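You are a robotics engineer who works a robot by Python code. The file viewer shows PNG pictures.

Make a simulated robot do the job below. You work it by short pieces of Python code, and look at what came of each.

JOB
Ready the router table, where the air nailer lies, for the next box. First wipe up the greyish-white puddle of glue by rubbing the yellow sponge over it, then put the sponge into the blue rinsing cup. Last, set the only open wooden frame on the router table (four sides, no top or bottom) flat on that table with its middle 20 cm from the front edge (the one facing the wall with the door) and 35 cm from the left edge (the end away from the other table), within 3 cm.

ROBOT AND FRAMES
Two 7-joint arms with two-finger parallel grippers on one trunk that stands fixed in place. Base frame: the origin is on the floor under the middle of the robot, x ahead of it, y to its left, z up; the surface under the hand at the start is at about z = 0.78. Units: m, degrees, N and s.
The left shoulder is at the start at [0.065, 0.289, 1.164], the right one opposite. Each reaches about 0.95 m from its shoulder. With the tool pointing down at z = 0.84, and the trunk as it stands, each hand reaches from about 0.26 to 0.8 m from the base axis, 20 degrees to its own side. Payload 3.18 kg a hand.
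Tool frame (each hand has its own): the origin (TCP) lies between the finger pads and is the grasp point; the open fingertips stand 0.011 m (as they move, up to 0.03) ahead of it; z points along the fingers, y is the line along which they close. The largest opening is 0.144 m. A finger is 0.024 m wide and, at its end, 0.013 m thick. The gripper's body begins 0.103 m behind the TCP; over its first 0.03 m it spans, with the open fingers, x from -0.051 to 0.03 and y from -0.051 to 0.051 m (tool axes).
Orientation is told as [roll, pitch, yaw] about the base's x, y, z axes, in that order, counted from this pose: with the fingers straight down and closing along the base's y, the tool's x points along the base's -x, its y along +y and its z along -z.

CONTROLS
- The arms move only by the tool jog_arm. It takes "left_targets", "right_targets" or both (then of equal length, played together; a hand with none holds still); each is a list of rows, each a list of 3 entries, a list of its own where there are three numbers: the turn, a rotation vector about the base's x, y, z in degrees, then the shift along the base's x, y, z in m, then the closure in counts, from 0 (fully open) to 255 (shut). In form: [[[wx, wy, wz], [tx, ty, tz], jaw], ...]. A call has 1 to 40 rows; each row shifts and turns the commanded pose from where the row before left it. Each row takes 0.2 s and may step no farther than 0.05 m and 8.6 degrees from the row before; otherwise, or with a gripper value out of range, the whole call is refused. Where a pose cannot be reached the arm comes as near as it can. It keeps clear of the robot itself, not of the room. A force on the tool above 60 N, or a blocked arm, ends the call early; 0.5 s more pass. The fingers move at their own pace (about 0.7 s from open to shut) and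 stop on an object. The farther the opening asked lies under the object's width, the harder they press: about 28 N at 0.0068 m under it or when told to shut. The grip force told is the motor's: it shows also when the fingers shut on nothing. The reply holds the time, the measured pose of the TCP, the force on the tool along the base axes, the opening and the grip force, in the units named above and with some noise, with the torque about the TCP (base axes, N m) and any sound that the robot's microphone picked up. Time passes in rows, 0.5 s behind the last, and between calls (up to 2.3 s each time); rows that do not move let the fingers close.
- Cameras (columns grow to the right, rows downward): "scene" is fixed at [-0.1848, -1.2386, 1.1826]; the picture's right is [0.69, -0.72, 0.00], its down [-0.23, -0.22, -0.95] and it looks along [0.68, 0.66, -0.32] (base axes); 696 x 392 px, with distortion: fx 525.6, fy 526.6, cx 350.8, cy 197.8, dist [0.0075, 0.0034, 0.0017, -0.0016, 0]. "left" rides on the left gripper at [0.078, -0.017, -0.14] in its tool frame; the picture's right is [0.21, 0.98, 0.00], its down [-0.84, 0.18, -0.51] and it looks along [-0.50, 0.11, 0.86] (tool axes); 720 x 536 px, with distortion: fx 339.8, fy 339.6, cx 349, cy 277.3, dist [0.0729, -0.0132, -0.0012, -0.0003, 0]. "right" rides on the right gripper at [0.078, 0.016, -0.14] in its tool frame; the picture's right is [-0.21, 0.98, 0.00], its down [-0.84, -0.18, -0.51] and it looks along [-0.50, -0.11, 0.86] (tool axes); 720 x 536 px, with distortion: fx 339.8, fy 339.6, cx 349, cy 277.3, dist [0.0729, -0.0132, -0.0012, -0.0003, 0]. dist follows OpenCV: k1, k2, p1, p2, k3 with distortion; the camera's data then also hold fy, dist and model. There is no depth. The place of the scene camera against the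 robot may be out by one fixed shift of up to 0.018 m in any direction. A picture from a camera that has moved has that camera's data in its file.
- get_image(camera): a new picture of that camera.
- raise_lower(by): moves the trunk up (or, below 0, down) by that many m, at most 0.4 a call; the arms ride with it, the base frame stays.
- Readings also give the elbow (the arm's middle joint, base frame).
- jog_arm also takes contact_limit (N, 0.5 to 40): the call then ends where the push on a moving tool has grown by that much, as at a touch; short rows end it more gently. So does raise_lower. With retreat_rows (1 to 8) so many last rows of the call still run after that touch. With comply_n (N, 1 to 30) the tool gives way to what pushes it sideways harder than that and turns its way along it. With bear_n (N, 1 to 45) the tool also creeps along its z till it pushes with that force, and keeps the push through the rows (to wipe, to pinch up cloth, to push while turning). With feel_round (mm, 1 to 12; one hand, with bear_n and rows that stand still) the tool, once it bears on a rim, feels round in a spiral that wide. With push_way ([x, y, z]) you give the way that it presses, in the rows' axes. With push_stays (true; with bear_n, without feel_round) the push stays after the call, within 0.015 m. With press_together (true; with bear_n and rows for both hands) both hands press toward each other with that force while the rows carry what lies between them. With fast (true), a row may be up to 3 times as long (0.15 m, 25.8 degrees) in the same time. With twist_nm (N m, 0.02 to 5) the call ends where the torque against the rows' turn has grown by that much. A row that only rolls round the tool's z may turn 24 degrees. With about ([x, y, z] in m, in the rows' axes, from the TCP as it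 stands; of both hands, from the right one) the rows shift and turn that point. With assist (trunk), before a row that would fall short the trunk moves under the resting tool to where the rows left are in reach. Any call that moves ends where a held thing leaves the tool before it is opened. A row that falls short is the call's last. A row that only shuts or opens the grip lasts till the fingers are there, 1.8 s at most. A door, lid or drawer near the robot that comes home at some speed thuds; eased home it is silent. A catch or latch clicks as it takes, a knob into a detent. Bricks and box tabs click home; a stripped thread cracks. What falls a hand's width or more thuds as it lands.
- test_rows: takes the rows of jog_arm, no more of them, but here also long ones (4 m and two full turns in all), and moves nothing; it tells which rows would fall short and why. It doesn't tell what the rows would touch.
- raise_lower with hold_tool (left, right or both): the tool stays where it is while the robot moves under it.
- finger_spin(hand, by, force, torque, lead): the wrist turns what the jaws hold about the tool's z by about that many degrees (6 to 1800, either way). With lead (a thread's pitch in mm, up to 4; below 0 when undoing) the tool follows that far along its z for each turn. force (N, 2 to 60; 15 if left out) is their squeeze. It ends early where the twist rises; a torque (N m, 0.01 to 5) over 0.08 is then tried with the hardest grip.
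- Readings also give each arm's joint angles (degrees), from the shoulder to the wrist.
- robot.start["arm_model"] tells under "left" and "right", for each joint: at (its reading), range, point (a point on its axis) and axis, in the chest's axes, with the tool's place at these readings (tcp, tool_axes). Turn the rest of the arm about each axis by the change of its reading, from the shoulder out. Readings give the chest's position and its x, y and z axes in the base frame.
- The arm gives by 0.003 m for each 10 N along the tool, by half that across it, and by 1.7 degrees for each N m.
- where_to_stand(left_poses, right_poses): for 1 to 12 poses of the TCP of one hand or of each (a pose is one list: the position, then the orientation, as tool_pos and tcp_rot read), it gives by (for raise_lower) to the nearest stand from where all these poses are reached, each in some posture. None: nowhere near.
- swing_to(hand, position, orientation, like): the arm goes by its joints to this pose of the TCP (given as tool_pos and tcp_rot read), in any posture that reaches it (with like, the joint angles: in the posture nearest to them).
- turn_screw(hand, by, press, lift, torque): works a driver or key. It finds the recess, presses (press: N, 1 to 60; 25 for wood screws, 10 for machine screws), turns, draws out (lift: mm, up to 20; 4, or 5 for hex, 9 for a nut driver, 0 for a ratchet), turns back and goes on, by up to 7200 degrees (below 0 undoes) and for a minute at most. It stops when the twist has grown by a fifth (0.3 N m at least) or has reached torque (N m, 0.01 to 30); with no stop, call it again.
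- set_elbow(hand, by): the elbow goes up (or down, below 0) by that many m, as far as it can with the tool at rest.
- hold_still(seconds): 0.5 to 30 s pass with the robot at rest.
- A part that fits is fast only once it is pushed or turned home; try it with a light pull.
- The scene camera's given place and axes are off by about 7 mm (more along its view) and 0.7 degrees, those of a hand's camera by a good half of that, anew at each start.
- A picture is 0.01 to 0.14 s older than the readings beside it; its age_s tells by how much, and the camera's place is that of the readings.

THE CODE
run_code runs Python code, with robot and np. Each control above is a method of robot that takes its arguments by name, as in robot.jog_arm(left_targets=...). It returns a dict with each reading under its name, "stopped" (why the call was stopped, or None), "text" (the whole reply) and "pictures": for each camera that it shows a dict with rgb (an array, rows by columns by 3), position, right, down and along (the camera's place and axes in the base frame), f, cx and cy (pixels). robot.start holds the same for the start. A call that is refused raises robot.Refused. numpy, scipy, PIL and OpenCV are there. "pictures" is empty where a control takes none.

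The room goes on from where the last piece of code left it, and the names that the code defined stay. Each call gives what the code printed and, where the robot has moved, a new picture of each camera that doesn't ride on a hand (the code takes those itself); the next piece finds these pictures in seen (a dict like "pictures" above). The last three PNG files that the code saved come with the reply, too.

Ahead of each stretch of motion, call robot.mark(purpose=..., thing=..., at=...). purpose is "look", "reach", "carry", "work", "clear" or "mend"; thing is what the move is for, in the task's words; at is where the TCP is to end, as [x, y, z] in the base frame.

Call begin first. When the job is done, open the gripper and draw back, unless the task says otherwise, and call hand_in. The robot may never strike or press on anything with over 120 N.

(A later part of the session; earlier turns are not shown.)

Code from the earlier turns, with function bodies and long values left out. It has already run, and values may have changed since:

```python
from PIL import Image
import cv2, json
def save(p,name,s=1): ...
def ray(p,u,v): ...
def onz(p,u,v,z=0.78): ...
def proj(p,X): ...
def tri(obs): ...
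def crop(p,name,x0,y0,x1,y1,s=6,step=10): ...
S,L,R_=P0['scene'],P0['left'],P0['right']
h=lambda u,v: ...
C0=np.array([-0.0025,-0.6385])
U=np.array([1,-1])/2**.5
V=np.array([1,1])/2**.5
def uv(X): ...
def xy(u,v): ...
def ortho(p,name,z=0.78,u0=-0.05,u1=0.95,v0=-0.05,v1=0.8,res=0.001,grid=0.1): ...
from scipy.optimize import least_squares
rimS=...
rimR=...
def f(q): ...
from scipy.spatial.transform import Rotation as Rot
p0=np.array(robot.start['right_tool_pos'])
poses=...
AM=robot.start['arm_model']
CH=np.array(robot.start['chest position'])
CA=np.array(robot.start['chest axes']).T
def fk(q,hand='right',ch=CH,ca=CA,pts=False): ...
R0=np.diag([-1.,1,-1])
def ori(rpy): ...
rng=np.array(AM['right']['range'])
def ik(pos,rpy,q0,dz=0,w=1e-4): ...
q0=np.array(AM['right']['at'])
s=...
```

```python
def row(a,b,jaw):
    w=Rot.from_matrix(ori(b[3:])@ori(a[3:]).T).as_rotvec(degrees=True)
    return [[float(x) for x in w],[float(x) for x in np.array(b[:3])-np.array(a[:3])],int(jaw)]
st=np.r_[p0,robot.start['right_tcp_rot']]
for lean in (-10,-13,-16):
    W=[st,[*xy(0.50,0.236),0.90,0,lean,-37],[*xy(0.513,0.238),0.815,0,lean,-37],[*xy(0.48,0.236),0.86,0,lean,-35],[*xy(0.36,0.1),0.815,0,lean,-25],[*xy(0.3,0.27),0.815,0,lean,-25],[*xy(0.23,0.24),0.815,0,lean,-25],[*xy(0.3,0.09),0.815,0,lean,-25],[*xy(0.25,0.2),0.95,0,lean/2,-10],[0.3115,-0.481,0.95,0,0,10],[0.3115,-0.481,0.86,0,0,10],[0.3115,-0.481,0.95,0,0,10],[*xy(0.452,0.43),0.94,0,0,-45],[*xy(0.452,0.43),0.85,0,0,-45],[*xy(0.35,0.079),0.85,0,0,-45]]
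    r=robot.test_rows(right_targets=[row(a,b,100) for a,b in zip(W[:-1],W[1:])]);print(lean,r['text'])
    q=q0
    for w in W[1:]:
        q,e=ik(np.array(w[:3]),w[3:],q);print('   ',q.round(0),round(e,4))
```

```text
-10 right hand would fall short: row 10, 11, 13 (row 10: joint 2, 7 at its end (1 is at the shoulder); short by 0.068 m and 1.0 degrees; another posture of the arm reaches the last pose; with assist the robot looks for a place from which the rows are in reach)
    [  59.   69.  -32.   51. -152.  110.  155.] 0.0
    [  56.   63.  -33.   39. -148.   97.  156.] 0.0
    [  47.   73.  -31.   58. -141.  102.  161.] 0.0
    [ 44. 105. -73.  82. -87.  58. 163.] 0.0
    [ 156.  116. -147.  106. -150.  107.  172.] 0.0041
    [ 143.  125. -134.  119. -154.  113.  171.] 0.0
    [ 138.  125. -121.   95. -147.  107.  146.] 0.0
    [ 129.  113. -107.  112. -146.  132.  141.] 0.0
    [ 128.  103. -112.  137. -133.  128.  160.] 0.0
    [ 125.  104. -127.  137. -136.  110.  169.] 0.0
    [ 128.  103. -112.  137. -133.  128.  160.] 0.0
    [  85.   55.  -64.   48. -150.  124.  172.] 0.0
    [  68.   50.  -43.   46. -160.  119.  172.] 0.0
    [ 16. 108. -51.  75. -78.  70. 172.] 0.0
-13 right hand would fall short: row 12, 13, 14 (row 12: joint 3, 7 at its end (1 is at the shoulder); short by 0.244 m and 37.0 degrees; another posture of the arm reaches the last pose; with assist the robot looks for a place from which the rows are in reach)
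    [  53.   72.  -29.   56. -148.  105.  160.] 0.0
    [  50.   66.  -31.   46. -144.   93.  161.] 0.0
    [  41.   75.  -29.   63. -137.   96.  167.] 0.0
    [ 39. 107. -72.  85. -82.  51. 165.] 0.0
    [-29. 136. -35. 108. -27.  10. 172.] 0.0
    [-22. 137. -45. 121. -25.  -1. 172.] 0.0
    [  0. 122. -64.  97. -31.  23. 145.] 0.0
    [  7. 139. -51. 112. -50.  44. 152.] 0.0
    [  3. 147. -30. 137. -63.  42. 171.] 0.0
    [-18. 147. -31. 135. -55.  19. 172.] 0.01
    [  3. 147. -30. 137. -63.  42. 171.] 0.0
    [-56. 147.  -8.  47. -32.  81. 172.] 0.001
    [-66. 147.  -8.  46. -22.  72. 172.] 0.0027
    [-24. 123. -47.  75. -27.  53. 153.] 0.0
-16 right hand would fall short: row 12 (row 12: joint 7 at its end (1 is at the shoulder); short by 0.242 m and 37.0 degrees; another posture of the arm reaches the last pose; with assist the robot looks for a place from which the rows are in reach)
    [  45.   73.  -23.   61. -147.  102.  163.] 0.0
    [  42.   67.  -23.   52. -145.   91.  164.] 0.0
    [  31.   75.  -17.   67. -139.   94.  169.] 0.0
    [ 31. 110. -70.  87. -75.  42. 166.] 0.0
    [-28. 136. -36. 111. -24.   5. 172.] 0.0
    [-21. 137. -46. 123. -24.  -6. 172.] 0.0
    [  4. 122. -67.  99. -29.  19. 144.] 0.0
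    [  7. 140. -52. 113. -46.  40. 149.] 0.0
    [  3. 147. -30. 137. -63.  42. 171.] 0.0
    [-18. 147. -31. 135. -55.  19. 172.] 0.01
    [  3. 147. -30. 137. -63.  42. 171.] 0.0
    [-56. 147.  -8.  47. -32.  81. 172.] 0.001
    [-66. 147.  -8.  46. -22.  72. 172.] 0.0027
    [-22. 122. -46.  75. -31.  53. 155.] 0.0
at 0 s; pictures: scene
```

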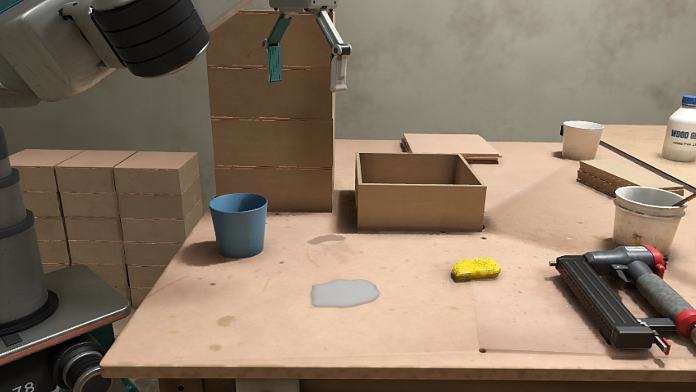

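```python
for lean,yw,yc,yf in ((-8,0,25,-45),(-8,10,40,-45),(-8,45,60,135),(-8,20,45,-45),(-6,0,25,-45)):
    W=[st,[*xy(0.505,0.236),0.90,0,lean,-37],[*xy(0.518,0.238),0.81,0,lean,-37],[*xy(0.48,0.236),0.86,0,lean,-30],[*xy(0.37,0.11),0.81,0,lean,yw],[*xy(0.3,0.27),0.81,0,lean,yw],[*xy(0.22,0.22),0.81,0,lean,yw],[*xy(0.3,0.09),0.81,0,lean,yw],[*xy(0.25,0.2),0.95,0,lean,(yw+yc)/2],[0.3115,-0.481,0.95,0,0,yc],[0.3115,-0.481,0.86,0,0,yc],[0.3115,-0.481,0.95,0,0,yc],[*xy(0.452,0.43),0.94,0,0,yf],[*xy(0.452,0.43),0.85,0,0,yf],[*xy(0.35,0.079),0.85,0,0,yf]]
    r=robot.test_rows(right_targets=[row(a,b,100) for a,b in zip(W[:-1],W[1:])]);print(lean,yw,yc,yf,r['text'])
print({k:v for k,v in r.items() if k!='pictures'})
def ike(pos,rpy,q0,ez):
    T=ori(rpy)
    def f(q):
        p,O,P=fk(q,pts=True)
        return np.r_[p-pos,0.2*Rot.from_matrix(O@T.T).as_rotvec(),0.01*(P[3,2]-ez)]
    s=least_squares(f,np.clip(q0,rng[:,0]+.01,rng[:,1]-.01),bounds=(rng[:,0],rng[:,1]),max_nfev=100)
    return s.x.round(0),round(np.linalg.norm(s.fun[:6]),4),fk(s.x,pts=True)[2][3]
for w in [[*xy(0.518,0.238),0.81,0,-8,-37]]+[[*xy(0.3,0.18),0.81,0,-8,y] for y in (-20,0,20,45)]+[[0.3115,-0.481,z,0,0,y] for y in (25,45) for z in (0.86,0.95)]+[[*xy(0.452,0.43),z,0,0,y] for y in (-45,135) for z in (0.85,0.94)]+[[*xy(0.35,0.079),0.85,0,0,y] for y in (-45,135)]+[[*xy(0.40,0.25),0.88,0,0,y] for y in (-45,135)]:
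    print(np.array(w))
    for ez in (1.02,1.1,1.17): print('      ',*ike(np.array(w[:3]),w[3:],q0-[0,0,0,0,0,30,max(0,w[5])],ez))
```

```text
-8 0 25 -45 every row is in reach
-8 10 40 -45 every row is in reach
-8 45 60 135 every row is in reach
-8 20 45 -45 every row is in reach
-6 0 25 -45 every row is in reach
{'stopped': None, 'text': 'every row is in reach', 'every row is in reach': ''}
[  0.532  -0.836   0.81    0.     -8.    -37.   ]
       [  61.   56.  -21.   28. -164.  100.  147.] 0.0 [ 0.258 -0.585  1.072]
       [  70.   62.  -61.   28. -129.   91.  155.] 0.0 [ 0.251 -0.597  1.1  ]
       [  95.   60. -134.   28.  -71.   75.  157.] 0.0 [ 0.266 -0.594  1.147]
[  0.337  -0.723   0.81    0.     -8.    -20.   ]
       [ 147.  120. -134.  100. -150.  111.  152.] 0.0 [-0.017 -0.614  1.02 ]
       [ 122.  111. -124.  100. -130.   91.  166.] 0.0 [-0.022 -0.638  1.1  ]
       [  98.  107. -109.  100. -118.   79.  172.] 0.0 [-0.014 -0.645  1.15 ]
[ 0.337 -0.723  0.81   0.    -8.     0.   ]
       [ 148.  120. -134.   98. -147.  111.  130.] 0.0 [-0.015 -0.615  1.02 ]
       [ 122.  111. -124.   98. -126.   91.  143.] 0.0 [-0.022 -0.638  1.1  ]
       [  86.  106. -101.   98. -110.   74.  151.] 0.0 [-0.007 -0.647  1.17 ]
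[ 0.337 -0.723  0.81   0.    -8.    20.   ]
       [ 149.  120. -134.   95. -146.  113.  108.] 0.0 [-0.009 -0.616  1.02 ]
       [ 123.  110. -124.   95. -123.   92.  120.] 0.0 [-0.017 -0.639  1.1  ]
       [  85.  105. -100.   95. -106.   75.  127.] 0.0 [-0.002 -0.648  1.17 ]
[ 0.337 -0.723  0.81   0.    -8.    45.   ]
       [ 153.  119. -136.   92. -146.  117.   79.] 0.0 [ 0.003 -0.618  1.02 ]
       [ 126.  109. -127.   92. -122.   95.   92.] 0.0 [-0.005 -0.641  1.1  ]
       [  84.  104.  -99.   92. -103.   78.   98.] 0.0 [ 0.009 -0.65   1.17 ]
[ 0.311 -0.481  0.86   0.     0.    25.   ]
       [ 153.  115. -147.  137. -153.  132.  139.] 0.0 [ 0.017 -0.627  1.036]
       [ 132.  106. -133.  137. -139.  114.  152.] 0.0 [ 0.017 -0.645  1.1  ]
       [  85.  101.  -93.  137. -127.   97.  162.] 0.0 [ 0.027 -0.652  1.17 ]
[ 0.311 -0.481  0.95   0.     0.    25.   ]
       [ 167.  112. -143.  137. -164.  162.  119.] 0.0 [ 0.054 -0.634  1.046]
       [ 145.  105. -126.  137. -140.  137.  140.] 0.0 [ 0.036 -0.647  1.1  ]
       [  93.  102.  -82.  137. -123.  116.  152.] 0.0 [ 0.022 -0.652  1.17 ]
[ 0.311 -0.481  0.86   0.     0.    45.   ]
       [ 153.  115. -147.  137. -153.  132.  119.] 0.0 [ 0.017 -0.627  1.036]
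       [ 132.  106. -133.  137. -139.  114.  132.] 0.0 [ 0.017 -0.645  1.1  ]
       [  85.  101.  -93.  137. -127.   97.  142.] 0.0 [ 0.027 -0.652  1.17 ]
[ 0.311 -0.481  0.95   0.     0.    45.   ]
       [ 167.  112. -143.  137. -164.  162.   99.] 0.0 [ 0.054 -0.634  1.046]
       [ 145.  105. -126.  137. -140.  137.  120.] 0.0 [ 0.036 -0.647  1.1  ]
       [  93.  102.  -82.  137. -123.  116.  132.] 0.0 [ 0.022 -0.652  1.17 ]
[  0.621  -0.654   0.85    0.      0.    -45.   ]
       [  67.   49.  -40.   46. -164.  121.  171.] 0.0 [ 0.301 -0.552  1.073]
       [  68.   50.  -43.   46. -160.  119.  172.] 0.0 [ 0.3   -0.555  1.077]
       [  69.   50.  -43.   46. -160.  119.  172.] 0.0 [ 0.3   -0.555  1.077]
[  0.621  -0.654   0.94    0.      0.    -45.   ]
       [  80.   52.  -50.   48. -164.  131.  166.] 0.0 [ 0.304 -0.562  1.123]
       [  80.   52.  -50.   48. -164.  131.  166.] 0.0 [ 0.304 -0.562  1.123]
       [  85.   55.  -64.   48. -150.  124.  172.] 0.0 [ 0.298 -0.569  1.142]
[  0.621  -0.654   0.85    0.      0.    135.   ]
       [  67.   49.  -40.   46. -164.  121.   -9.] 0.0 [ 0.301 -0.552  1.073]
       [  75.   53.  -60.   46. -144.  112.   -2.] 0.0 [ 0.296 -0.565  1.1  ]
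       [  99.   54. -115.   46. -100.   91.    8.] 0.0 [ 0.303 -0.566  1.17 ]
[  0.621  -0.654   0.94    0.      0.    135.   ]
       [  79.   52.  -50.   48. -164.  131.  -14.] 0.0 [ 0.303 -0.563  1.123]
       [  79.   52.  -50.   48. -164.  131.  -14.] 0.0 [ 0.303 -0.563  1.123]
       [  95.   56.  -86.   48. -131.  115.   -2.] 0.0 [ 0.294 -0.573  1.17 ]
[  0.301  -0.83    0.85    0.      0.    -45.   ]
       [ 161.  114. -134.   75. -164.  129.  146.] 0.0 [ 0.036 -0.631  1.039]
       [ 135.  106. -126.   75. -138.  111.  161.] 0.0 [ 0.019 -0.645  1.1  ]
       [  85.  102.  -94.   75. -112.   93.  170.] 0.0 [ 0.023 -0.652  1.17 ]
[  0.301  -0.83    0.85    0.      0.    135.   ]
       [ 161.  114. -134.   75. -164.  129.  -34.] 0.0 [ 0.035 -0.631  1.04 ]
       [ 135.  106. -126.   75. -138.  111.  -19.] 0.0 [ 0.018 -0.645  1.1  ]
       [  85.  102.  -94.   75. -112.   93.  -10.] 0.0 [ 0.023 -0.652  1.17 ]
[  0.457  -0.745   0.88    0.      0.    -45.   ]
       [  29.   69.   -4.   72. -164.  132.  161.] 0.0 [ 0.149 -0.628  1.059]
       [  35.   77.  -20.   72. -144.  119.  172.] 0.0 [ 0.138 -0.641  1.1  ]
       [  35.   77.  -21.   72. -144.  119.  172.] 0.0 [ 0.137 -0.641  1.101]
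[  0.457  -0.745   0.88    0.      0.    135.   ]
       [  29.   69.   -3.   72. -164.  132.  -19.] 0.0 [ 0.148 -0.628  1.059]
       [  35.   77.  -20.   72. -144.  119.   -8.] 0.0 [ 0.137 -0.641  1.1  ]
       [ 107.   83. -111.   72. -117.  100.    3.] 0.0 [ 0.136 -0.647  1.17 ]
at 0 s; pictures: scene
```

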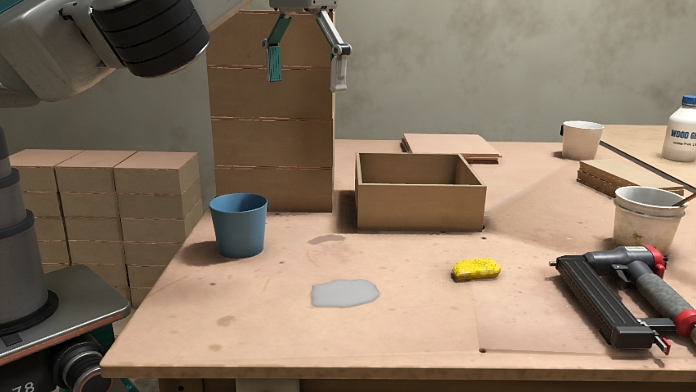

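```python
from scipy.interpolate import PchipInterpolator
last=robot.start
def cur(): return np.r_[last['right_tool_pos'],last['right_tcp_rot']]
def path(W,jaw,start=None,vmax=0.035,wmax=7.0,jaw0=None,ramp=2.0):
    W=np.array([cur() if start is None else start]+[list(w) for w in W],float)
    d=np.maximum(np.linalg.norm(np.diff(W[:,:3],axis=0),axis=1)/vmax,np.linalg.norm(np.diff(W[:,3:],axis=0),axis=1)/wmax)+1e-6
    s=np.r_[0,np.cumsum(d)];F=PchipInterpolator(s,W)
    ss=np.linspace(0,s[-1],600);D=F(ss)
    a=np.r_[0,np.cumsum(np.maximum(np.linalg.norm(np.diff(D[:,:3],axis=0),axis=1)/vmax,np.linalg.norm(np.diff(D[:,3:],axis=0),axis=1)/wmax))]
    n=1
    while True:
        k=np.arange(n)+.5;v=np.minimum(1,np.minimum(k,n-k)/ramp)
        if v.sum()>=a[-1]:break
        n+=1
    c=np.r_[0,np.cumsum(v)]/v.sum()*a[-1];Q=F(np.interp(c,a,ss))
    J=np.full(n,jaw) if jaw0 is None else np.linspace(jaw0,jaw,n+1)[1:]
    return [row(x,y,round(j)) for x,y,j in zip(Q[:-1],Q[1:],J)]
def show(r):
    print('stopped:',r['stopped'])
    print('\n'.join(l for l in r['text'].split('\n') if not l.startswith(('left_','chest axes','trunk'))))
def go(rows,test=True,**kw):
    global last
    if test:
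        t=robot.test_rows(right_targets=rows)['text']
        if 'every row' not in t: print('NOT RUN',t); return None
    last=robot.jog_arm(right_targets=rows,**kw);print(len(rows),'rows');show(last);return last
def pic(c='right',name=None):
    p=robot.get_image(camera=c)['pictures'][c]
    if name: save(p,name,2)
    return p
g=np.array([*xy(0.518,0.238),0.815])
robot.mark(purpose='reach',thing='yellow sponge',at=[float(a) for a in g])
go(path([[*xy(0.507,0.2365),0.89,0,-8,-37]],100))
R1=pic('right','r.png');ortho(R1,'a.png',z=0.79,u0=0.42,u1=0.62,v0=0.14,v1=0.34,res=0.00025,grid=0.02)
```

```text
13 rows
stopped: None
time_s: 3.2
right_tool_pos: [0.5231, -0.829, 0.8927]
right_tcp_rot: [0.2, -7.7, -36.9]
right_ft_force: [-0.3, 0.3, -0.4]
right_wrist_torque: [0.02, 0.01, 0.02]
right_gripper_width: 0.0874
right_grip_force: 0.0
right_joint angles: [70.9, 68.3, -51.0, 42.4, -142.8, 106.0, 153.7]
right_elbow: [0.2167, -0.6207, 1.121]
right joints allow a turn about the tool's z of: [20.0, -330.0]
chest position: [0.0449, -0.0003, 1.1666]
at 3 s; pictures: scene, r.png, a.png
```

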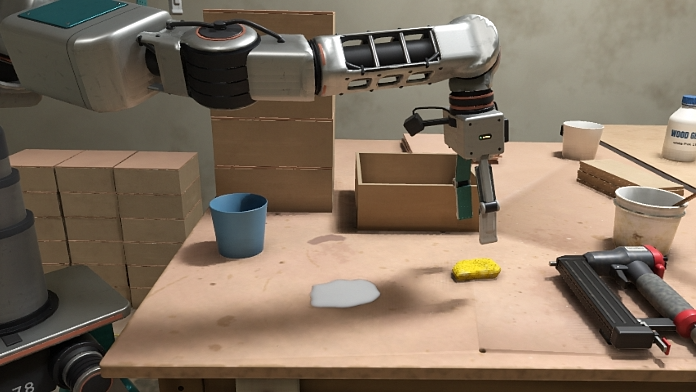

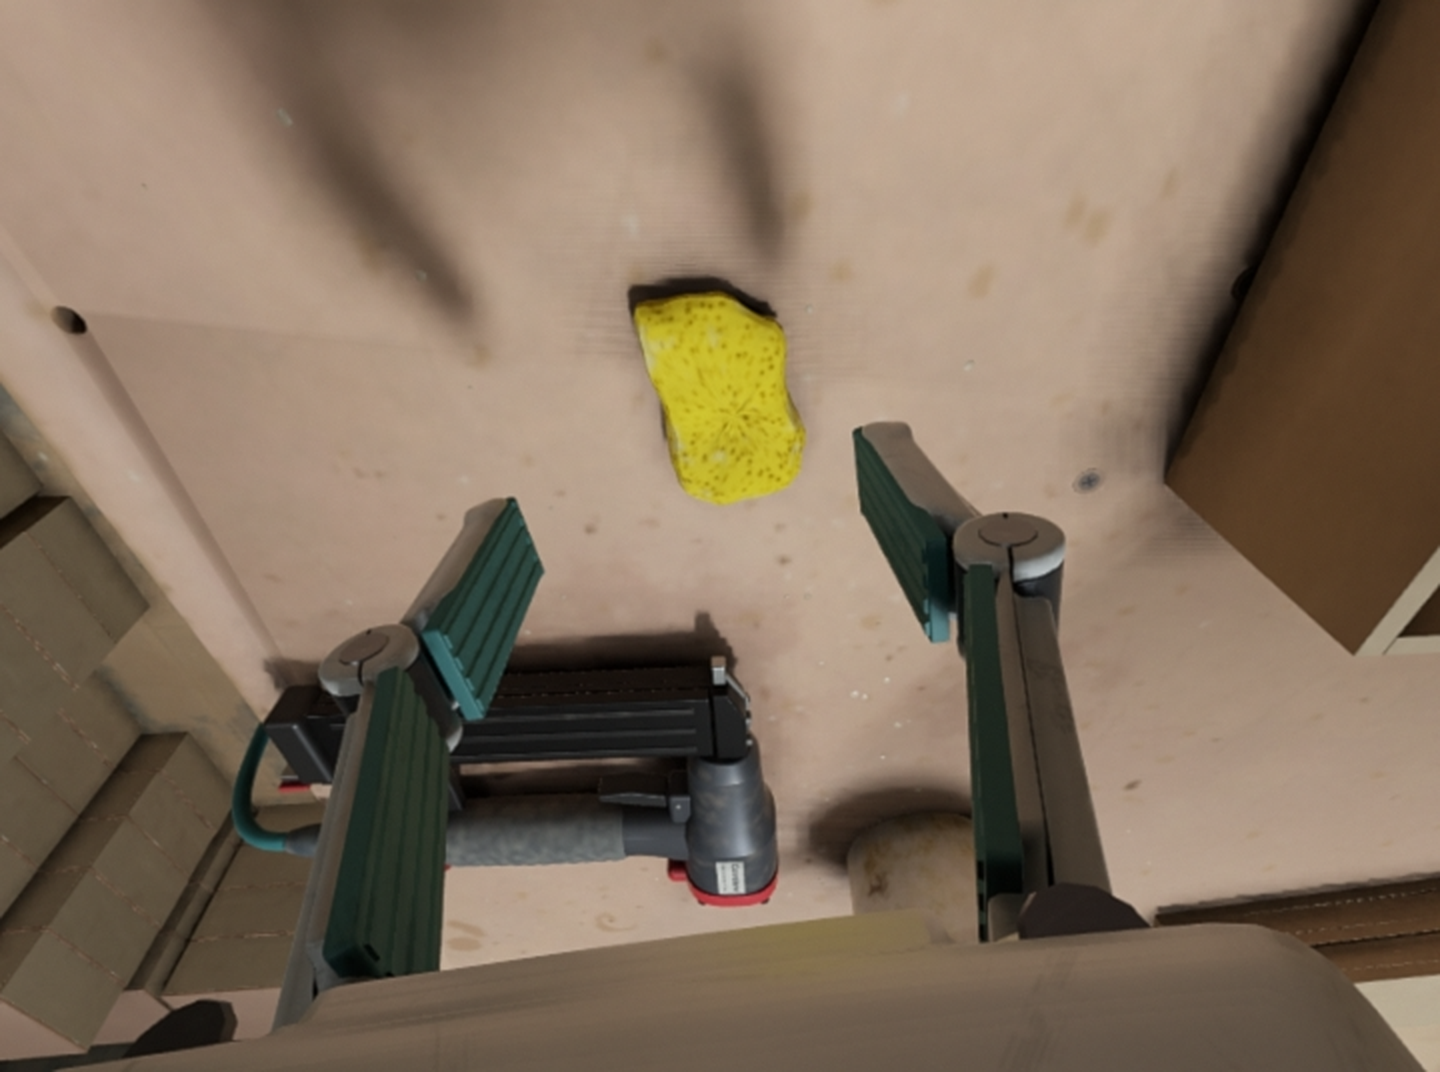

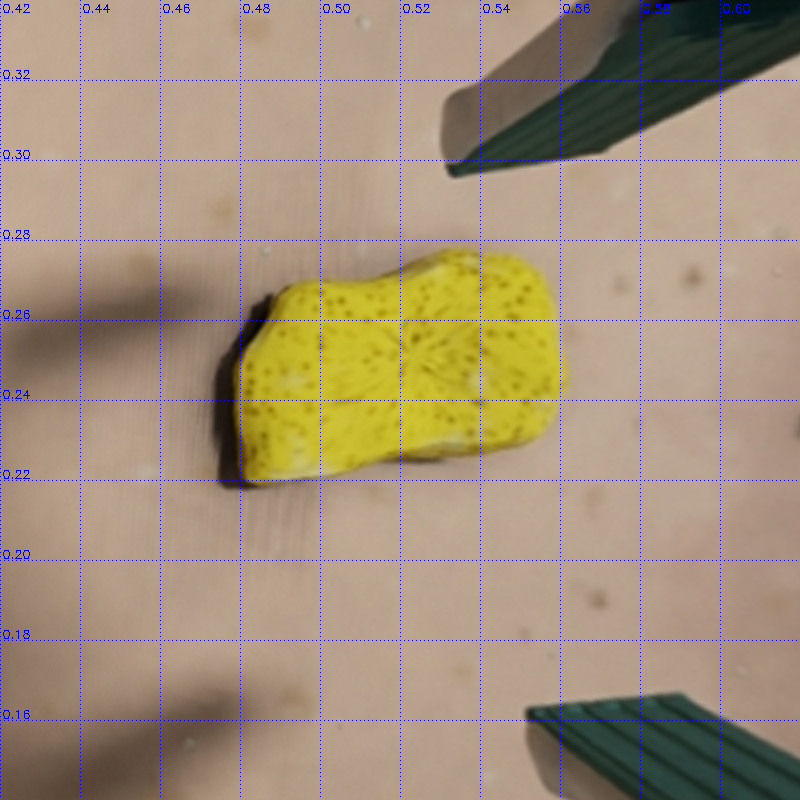

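```python
for n,a,b in [('hole',(69,320),(90,373)),('spot2',(1087,481),(547,695)),('frameTR',(1356,655),(560,802)),('st',(981,281),(522,598)),('st2',(1098,224),(571,601)),('dot',(1132,785),(524,871)),('spcorner',(636,305),(379,524))]:
    X,e=tri([(R1,*h(*a)),(R_,*h(*b))]); print(n,X.round(4).tolist(),np.round(e,4),uv(X))
# fingertip corners in tool frame
def totool(p,pose):
    O=ori(pose[3:]);q=dict(p)
    q['position']=O.T@(p['position']-pose[:3])
    for k in ('right','down','along'): q[k]=O.T@p[k]
    return q
T1=totool(R1,cur());T0=totool(R_,st)
print(T1['position'],T0['position'])
for T,w,pts in ((T1,0.0874,[(514,497),(544,571),(854,430),(861,509)]),(T0,0.1435,[(390,547),(428,623),(995,428),(994,519)])):
    for i,a in enumerate(pts):
        o,d=ray(T,*h(*a)); y=(-w/2 if i<2 else w/2); x=0.012 if i%2==0 else -0.012
        print(w,(o+d*(y-o[1])/d[1]).round(4).tolist(),(o+d*(x-o[0])/d[0]).round(4).tolist())
S1=seen['scene']
crop(S1,'b.png',430,170,530,295,8)
O=ori(cur()[3:])
print(proj(S1,[cur()[:3]+O@np.array([x,y,0.026]) for y in (-0.0437-0.011,0.0437) for x in (0.012,-0.012)]))
for z in (0.78,0.79,0.8,0.805): print(z,proj(S1,[[*xy(*a),z] for a in [(0.481,0.219),(0.553,0.231),(0.493,0.268),(0.545,0.276)]]).round(1).tolist())
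```

```text
hole [0.3611, -0.95, 0.7835] [0. 0.] [0.477 0.037]
spot2 [0.678, -0.7613, 0.7829] [0. 0.] [0.568 0.394]
frameTR [0.7041, -0.7412, 0.8769] [0.002 0.002] [0.572 0.427]
st [0.5725, -0.7443, 0.7928] [0. 0.] [0.481 0.332]
st2 [0.5879, -0.7112, 0.7867] [0.001 0.001] [0.469 0.366]
dot [0.8986, -0.8575, 0.7813] [0. 0.] [0.792 0.482]
spcorner [0.4933, -0.8234, 0.7881] [0. 0.] [0.481 0.22 ]
[ 0.08   0.016 -0.139] [ 0.079  0.016 -0.139]
0.0874 [0.0177, -0.0437, 0.0132] [0.012, -0.0491, 0.0271]
0.0874 [-0.0048, -0.0437, 0.0139] [-0.012, -0.0488, 0.027]
0.0874 [0.008, 0.0437, 0.0369] [0.012, 0.0422, 0.0271]
0.0874 [-0.0169, 0.0437, 0.038] [-0.012, 0.0423, 0.0291]
0.1435 [0.0151, -0.0718, 0.0028] [0.012, -0.076, 0.0097]
0.1435 [-0.0073, -0.0718, 0.0023] [-0.012, -0.0766, 0.01]
0.1435 [0.0115, 0.0718, 0.0119] [0.012, 0.0713, 0.0107]
0.1435 [-0.0124, 0.0718, 0.0117] [-0.012, 0.0715, 0.011]
[[480.145 239.366]
 [495.079 236.461]
 [457.637 216.469]
 [471.1   213.924]]
0.78 [[455.4, 278.3], [496.9, 274.6], [456.5, 265.0], [485.1, 262.8]]
0.79 [[455.8, 272.8], [497.5, 269.2], [456.8, 259.8], [485.6, 257.6]]
0.8 [[456.2, 267.3], [498.0, 263.7], [457.2, 254.5], [486.1, 252.3]]
0.805 [[456.4, 264.5], [498.3, 261.0], [457.4, 251.8], [486.3, 249.7]]
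at 3 s; pictures: b.png
```

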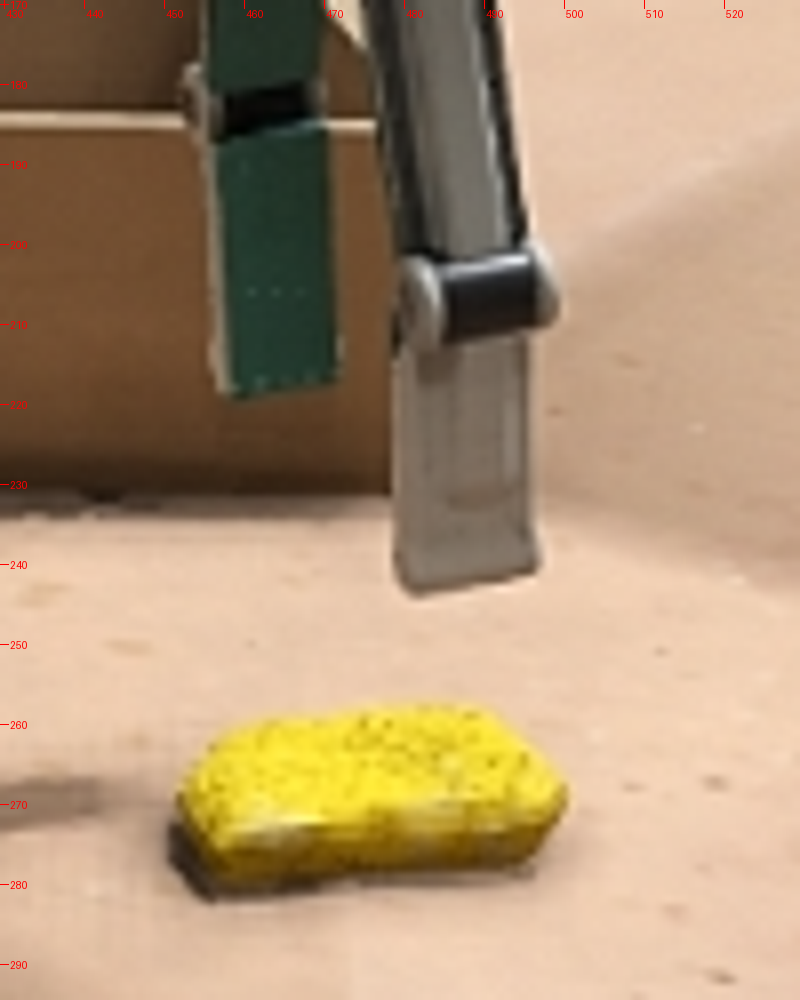

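```python
g=np.array([*xy(0.516,0.249),0.818])
robot.mark(purpose='reach',thing='yellow sponge',at=[float(a) for a in g])
Z=[0,0,0]
rows=path([[*g,0,-8,-36]],120,vmax=0.022,jaw0=100)+[[Z,Z,130],[Z,Z,195]]
go(rows)
R2=pic('right','r.png');crop(pic('scene'),'b.png',430,210,530,295,8)
```

```text
8 rows
stopped: None
time_s: 5.7
right_tool_pos: [0.5379, -0.8294, 0.8157]
right_tcp_rot: [-0.1, -8.4, -36.0]
right_ft_force: [-0.1, -0.2, 0.7]
right_mean force: [0.24, -0.24, 0.44]
right_wrist_torque: [0.04, 0.0, -0.02]
right_gripper_width: 0.0348
right_grip_force: 2.6
right_joint angles: [65.7, 61.6, -48.4, 32.3, -139.3, 94.5, 153.9]
right_elbow: [0.2465, -0.5989, 1.0911]
right joints allow a turn about the tool's z of: [20.0, -330.0]
chest position: [0.0449, -0.0002, 1.1666]
at 6 s; pictures: scene, r.png, b.png
```

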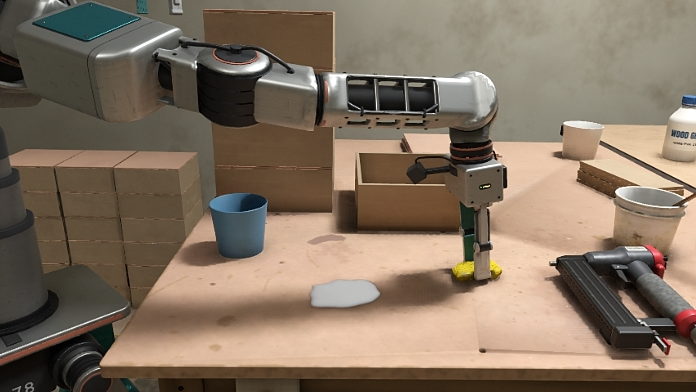

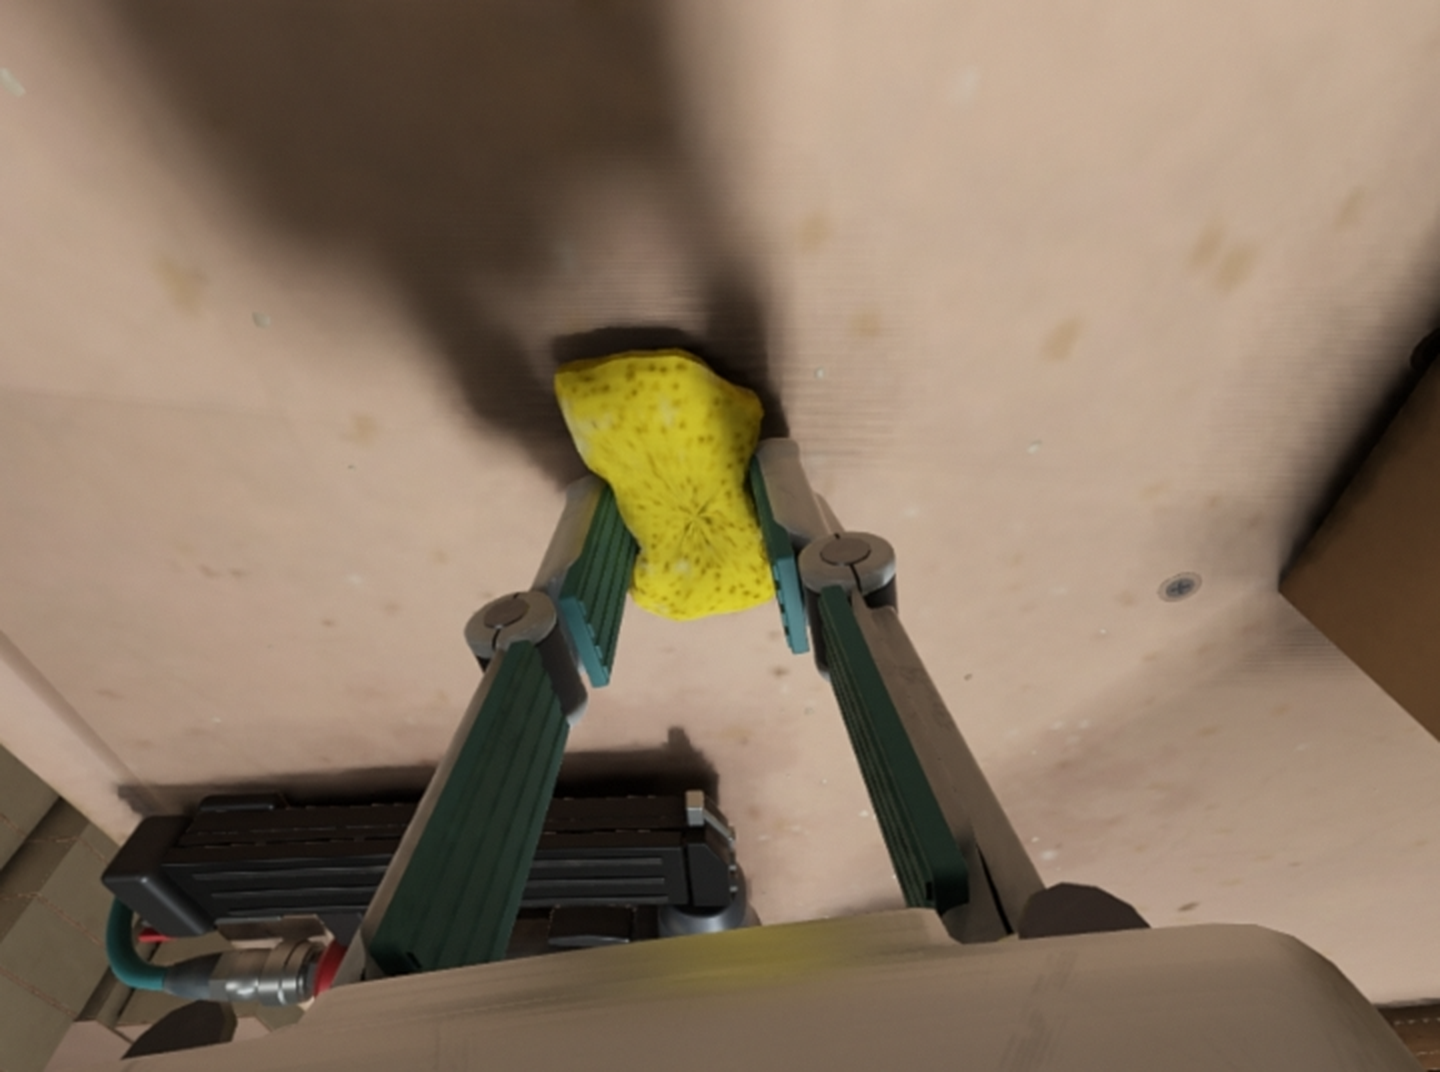

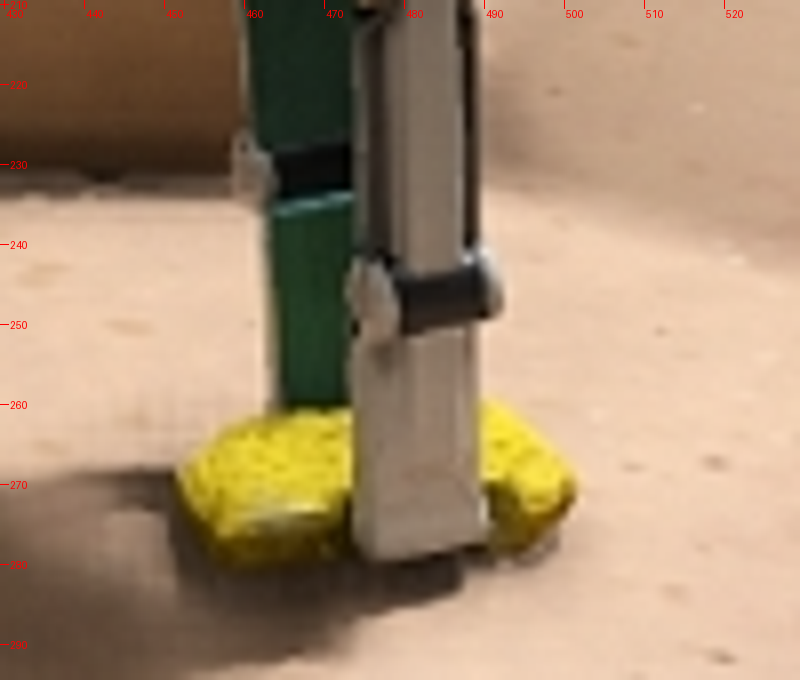

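```python
feat=[('screw',(1180,587),(1087,481),(547,695)),('w1',(820,373),(809,310),None),('w2',(1035,446),(969,365),None),('w3',(261,320),(423,274),None),('st',(1061,338),(981,281),None),('st2',(1233,265),(1098,224),(573,602)),('d',(779,672),(784,560),None),('dot',(1188,906),(1132,785),(524,871)),('w4',(10,80),(285,117),None),('hole',None,(69,320),(90,373)),('s3',(814,232),(798,206),None),('fr',(1280,589),(1166,482),None)]
def corr(p,x):
    B=np.stack([p['right'],p['down'],p['along']],1);q=dict(p)
    B2=B@Rot.from_rotvec(x[:3]).as_matrix()
    q['right'],q['down'],q['along']=B2.T;q['position']=p['position']+B@x[3:6];return q
for n,*o in feat:
    X,e=tri([(p,*h(*a)) for p,a in zip((R2,R1,R_),o) if a]);print(n,X.round(4).tolist(),np.round(e,4).tolist())
tips=((T1,0.0874,[(514,497),(544,571),(854,430),(861,509)]),(T0,0.1435,[(390,547),(428,623),(995,428),(994,519)]))
def f(x):
    cams=[corr(p,x) for p in (R2,R1,R_)];res=[]
    for n,*o in feat:
        X=np.array([onz(p,*h(*a),x[6]) for p,a in zip(cams,o) if a]);m=X[:2].mean(0)
        for p,a in zip(cams,o):
            if a: res+=list((proj(p,m)[0]-h(*a))/0.8)
    for (T,w,pts),zt in zip(tips,(x[7],0.011)):
        for i,a in enumerate(pts):
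            res+=list((proj(corr(T,x),[0.012 if i%2==0 else -0.012,(-w/2 if i<2 else w/2)+(-x[8] if i<2 else x[8]),zt])[0]-h(*a))/1.5)
    return np.r_[res,x[:3]/np.radians(0.4),x[3:6]/0.003]
s=least_squares(f,np.r_[np.zeros(6),0.78,0.026,0],x_scale=0.003);print(s.x.round(4).tolist(),np.sqrt(np.mean(s.fun**2)),np.sqrt(np.diag(np.linalg.inv(s.jac.T@s.jac))).round(4).tolist())
XC=s.x
r=robot.get_image(camera='right');print(r['text'])
```

```text
screw [0.6772, -0.7612, 0.7844] [0.0008, 0.0002, 0.0009]
w1 [0.5367, -0.7859, 0.7936] [0.0001, 0.0001]
w2 [0.596, -0.7633, 0.7887] [0.0003, 0.0003]
w3 [0.4376, -0.8607, 0.7882] [0.0007, 0.0007]
st [0.5752, -0.7444, 0.788] [0.0004, 0.0004]
st2 [0.5907, -0.7112, 0.7837] [0.0011, 0.0007, 0.001]
d [0.6094, -0.8671, 0.7884] [0.0, 0.0]
dot [0.8981, -0.8575, 0.7818] [0.0006, 0.0001, 0.0004]
w4 [0.3897, -0.85, 0.7826] [0.0005, 0.0005]
hole [0.3611, -0.95, 0.7835] [0.0004, 0.0004]
s3 [0.5055, -0.766, 0.8184] [0.0005, 0.0005]
fr [0.7018, -0.7419, 0.7845] [0.0004, 0.0004]
[-0.0119, 0.0012, 0.0036, 0.0027, -0.0029, -0.0007, 0.7836, 0.0281, 0.0024] 0.6202508133907411 [0.0018, 0.0019, 0.0019, 0.0005, 0.0005, 0.0017, 0.0016, 0.0011, 0.0007]
taken
at 6 s; pictures: none, as the robot has not moved
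```

```python
pose1=np.array([0.5231,-0.829,0.8927,0.2,-7.7,-36.9]);pose2=cur()
def tcp_from_cam(p):
    Bt=np.stack([T0['right'],T0['down'],T0['along']],1);B=np.stack([p['right'],p['down'],p['along']],1)
    O=B@np.linalg.inv(Bt);return p['position']-O@T0['position'],O
for p in (R_,R1,R2):
    t,O=tcp_from_cam(p);print(t.round(4).tolist(),Rot.from_matrix(O@R0.T).as_euler('xyz',degrees=True))
sfe={'screw':(483.2,237.6),'hole':(481.9,350.3),'fr':(481.2,231.2)}
t1,O1=tcp_from_cam(R1);t2,O2=tcp_from_cam(R2);t0,O0=tcp_from_cam(R_)
def f(x):
    cams=[corr(p,x) for p in (R2,R1,R_)];Sc=corr(S,x[9:15]);res=[]
    for n,*o in feat:
        if n=='s3':continue
        X=np.array([onz(p,*h(*a),x[6]) for p,a in zip(cams,o) if a]);m=X[:2].mean(0)
        for p,a in zip(cams,o):
            if a: res+=list((proj(p,m)[0]-h(*a))/0.8)
        if n in sfe: res+=list((proj(Sc,m)[0]-sfe[n])/0.6)
    for (T,w,pts),zt in zip(tips,(x[7],0.011)):
        for i,a in enumerate(pts):
            res+=list((proj(corr(T0,x),[0.012 if i%2==0 else -0.012,(-w/2 if i<2 else w/2)+(-x[8] if i<2 else x[8]),zt])[0]-h(*a))/1.5)
    for t,O,P,px in [(t1,O1,[0.012,0.0437,x[7]],(458,219)),(t1,O1,[-0.012,0.0437,x[7]],(471.5,217.2)),(t1,O1,[0.012,-0.0567,x[7]],(481,244)),(t1,O1,[-0.012,-0.0567,x[7]],(496.7,241)),(t2,O2,[0.012,-0.0304,0.03],(475.3,279.8)),(t2,O2,[-0.012,-0.0304,0.03],(490.3,277.6))]:
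        res+=list((proj(Sc,t+O@np.array(P))[0]-px)/0.6)
    return np.r_[res,x[:3]/np.radians(0.4),x[3:6]/0.003,x[9:12]/np.radians(0.6),x[12:15]/0.012]
s=least_squares(f,np.r_[np.zeros(6),0.78,0.026,0,np.zeros(6)],x_scale=0.003);print(s.x.round(4).tolist(),np.sqrt(np.mean(s.fun**2)),np.sqrt(np.diag(np.linalg.inv(s.jac.T@s.jac))).round(4).tolist());print(s.fun[-24:])
XC=s.x
```

```text
[0.3934, -0.5694, 1.0855] [ 0.  -0.1  0. ]
[0.5224, -0.8293, 0.8929] [  0.128  -7.688 -36.886]
[0.5384, -0.8302, 0.8168] [ -0.125  -8.482 -36.013]
[-0.012, -0.0028, 0.0046, 0.0031, -0.0028, 0.0033, 0.7797, 0.0267, 0.0008, -0.0087, 0.0029, -0.0111, 0.0011, -0.0087, 0.0201] 0.6373689314065462 [0.0018, 0.0016, 0.0018, 0.0004, 0.0005, 0.0009, 0.0008, 0.0008, 0.0004, 0.0046, 0.0038, 0.0057, 0.0039, 0.0046, 0.0058]
[-0.782  0.372 -0.308 -0.736  0.042  0.242 -0.53   0.509  2.205  0.627  0.818 -0.764 -1.722 -0.407  0.657  1.023 -0.931  1.092 -0.826  0.281 -1.062  0.088
 -0.727  1.679]
at 6 s; pictures: none, as the robot has not moved
```

```python
cr=lambda p:corr(p,XC[:6]); cs=lambda p:corr(p,XC[9:15])
def puddle(p):
    im=ortho(p,None,0.78,0.18,0.44,0.06,0.30,0.001,0).astype(int)
    m=(im[...,0]-im[...,2]<14)&(im.sum(-1)>250);vv,uu=np.nonzero(m);return 0.18+uu*.001,0.30-vv*.001
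for p in (cr(R_),cs(S)):
    a,b=puddle(p);print(a.min(),a.max(),b.min(),b.max(),a.mean(),b.mean())
CMD=np.r_[g+[0.0001,-0.0008,-0.0025],-0.15,-8.35,-36.05]
def mv(W,jaw,pre=[],post=[],kw={},**k):
    global CMD
    r=go(pre+path(W,jaw,start=CMD,**k)+post,**kw)
    if r is not None: CMD=np.array(W[-1],float) if not r['stopped'] else cur()
    return r
JS=207
e=[*xy(0.385,0.163),0.8135]
robot.mark(purpose='carry',thing='yellow sponge',at=[float(a) for a in e])
mv([[*xy(0.50,0.24),0.84,0,-8.3,-27],[*xy(0.395,0.17),0.838,0,-8.3,38],[*e,0,-8.3,45]],JS,pre=[[Z,Z,JS]],post=[[Z,Z,JS]]*3,wmax=8)
R3=pic('right','r.png');crop(pic('scene'),'b.png',300,240,450,325,8)
```

```text
0.25 0.355 0.143 0.22699999999999998 0.3004822271591224 0.18438891974451538
0.254 0.355 0.147 0.22499999999999998 0.30274846248462484 0.18536577490774905
17 rows
stopped: None
time_s: 9.5
right_tool_pos: [0.3856, -0.7968, 0.8142]
right_tcp_rot: [-0.2, -8.4, 45.2]
right_ft_force: [1.3, -0.2, 1.6]
right_mean force: [1.45, 0.15, 2.64]
right_wrist_torque: [-0.01, 0.0, 0.01]
right_gripper_width: 0.0261
right_grip_force: 4.4
right_joint angles: [35.7, 92.3, -53.1, 67.0, -94.1, 81.1, 82.5]
right_elbow: [0.0825, -0.6547, 1.1683]
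right joints allow a turn about the tool's z of: [90.0, -250.0]
chest position: [0.0449, -0.0, 1.1666]
at 10 s; pictures: scene, r.png, b.png
```

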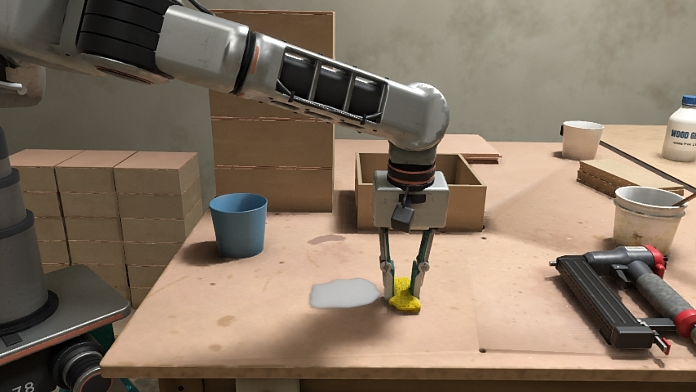

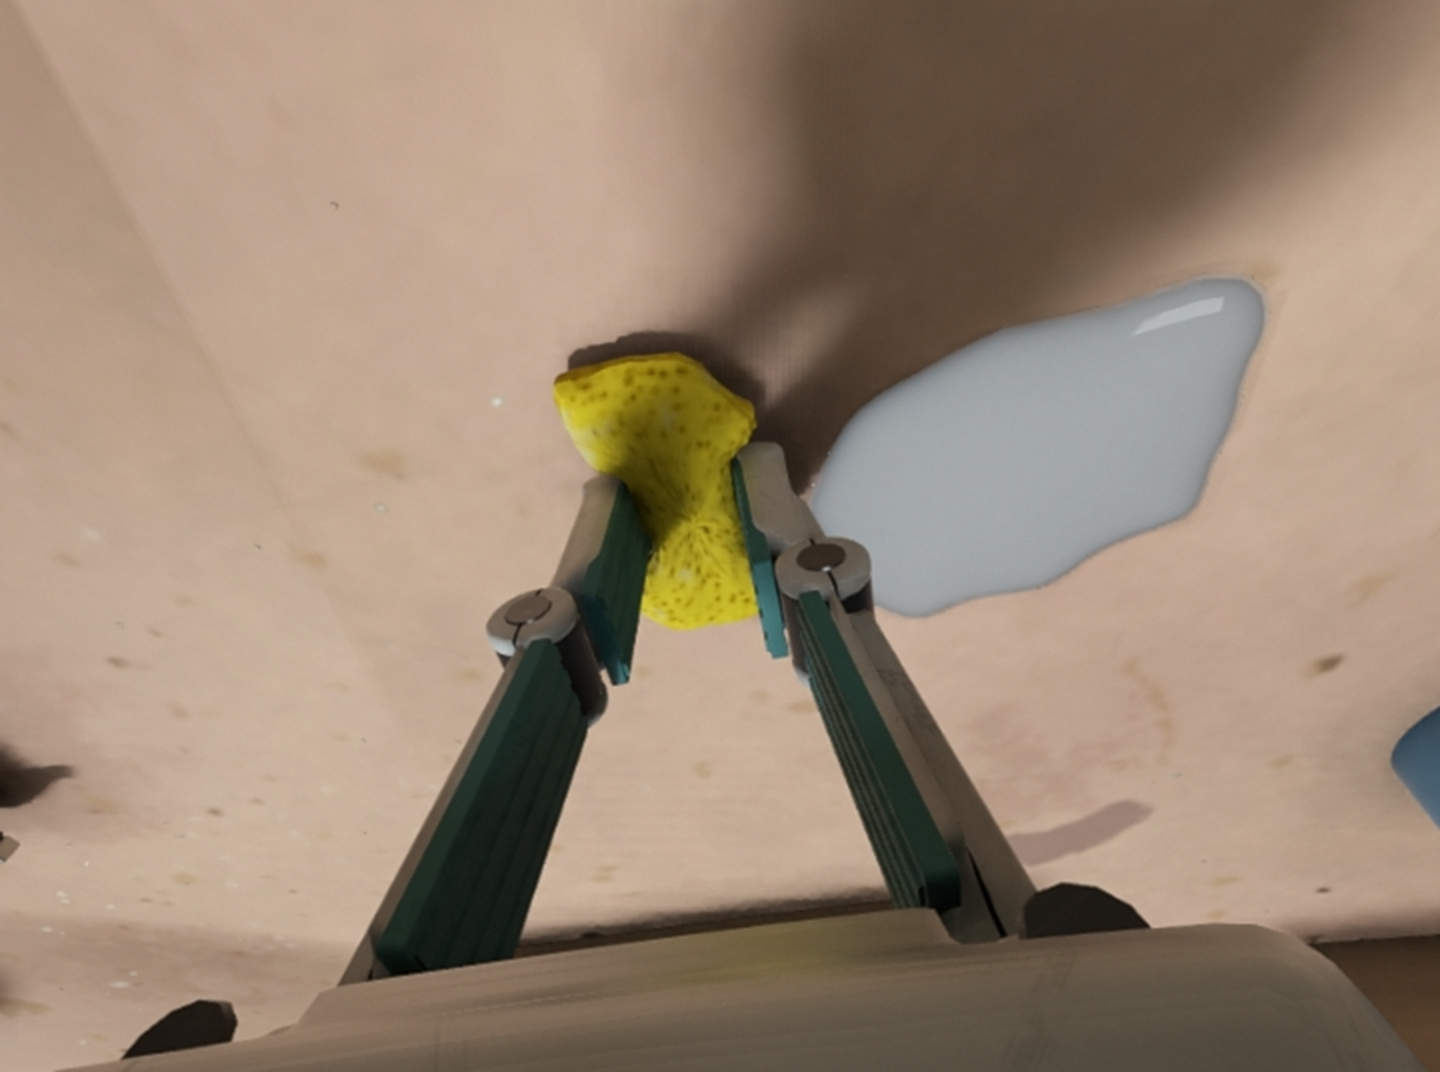

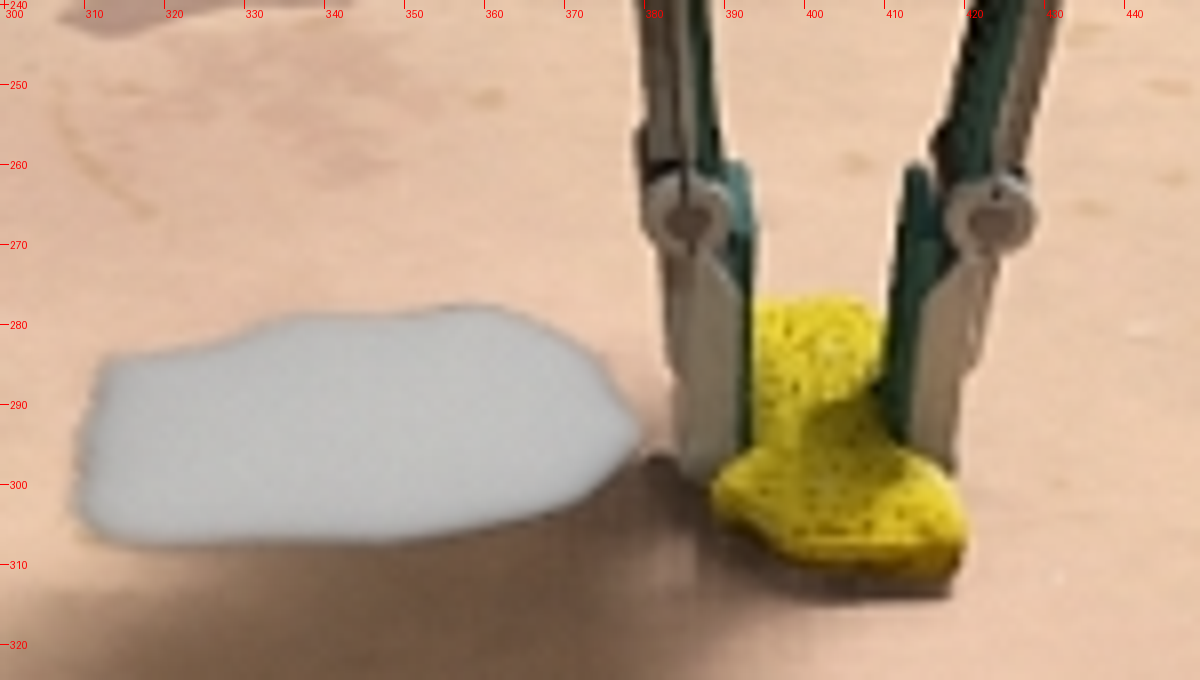

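```python
zw=0.8135
wp=lambda u,v:[*xy(u,v),zw,0,-8.3,45]
W=[wp(0.33,0.158),wp(0.25,0.156),wp(0.228,0.178),wp(0.25,0.203),wp(0.32,0.207),wp(0.375,0.203)]
robot.mark(purpose='work',thing='puddle of glue',at=[float(a) for a in W[-1][:3]])
mv(W,JS,vmax=0.015,kw=dict(bear_n=3.5))
R4=pic('right','r.png');crop(pic('scene'),'b.png',280,240,430,325,8)
```

```text
24 rows
stopped: None
time_s: 14.9
right_tool_pos: [0.4058, -0.7617, 0.8102]
right_tcp_rot: [0.3, -8.3, 45.0]
right_ft_force: [-1.4, 1.5, 2.2]
right_wrist_torque: [0.06, 0.02, 0.02]
right_gripper_width: 0.0261
right_grip_force: 4.1
right_joint angles: [29.1, 91.4, -44.8, 72.6, -97.4, 80.9, 89.7]
right_elbow: [0.0915, -0.6535, 1.1626]
right joints allow a turn about the tool's z of: [80.0, -260.0]
chest position: [0.0447, -0.0, 1.1666]
at 17 s; pictures: scene, r.png, b.png
```

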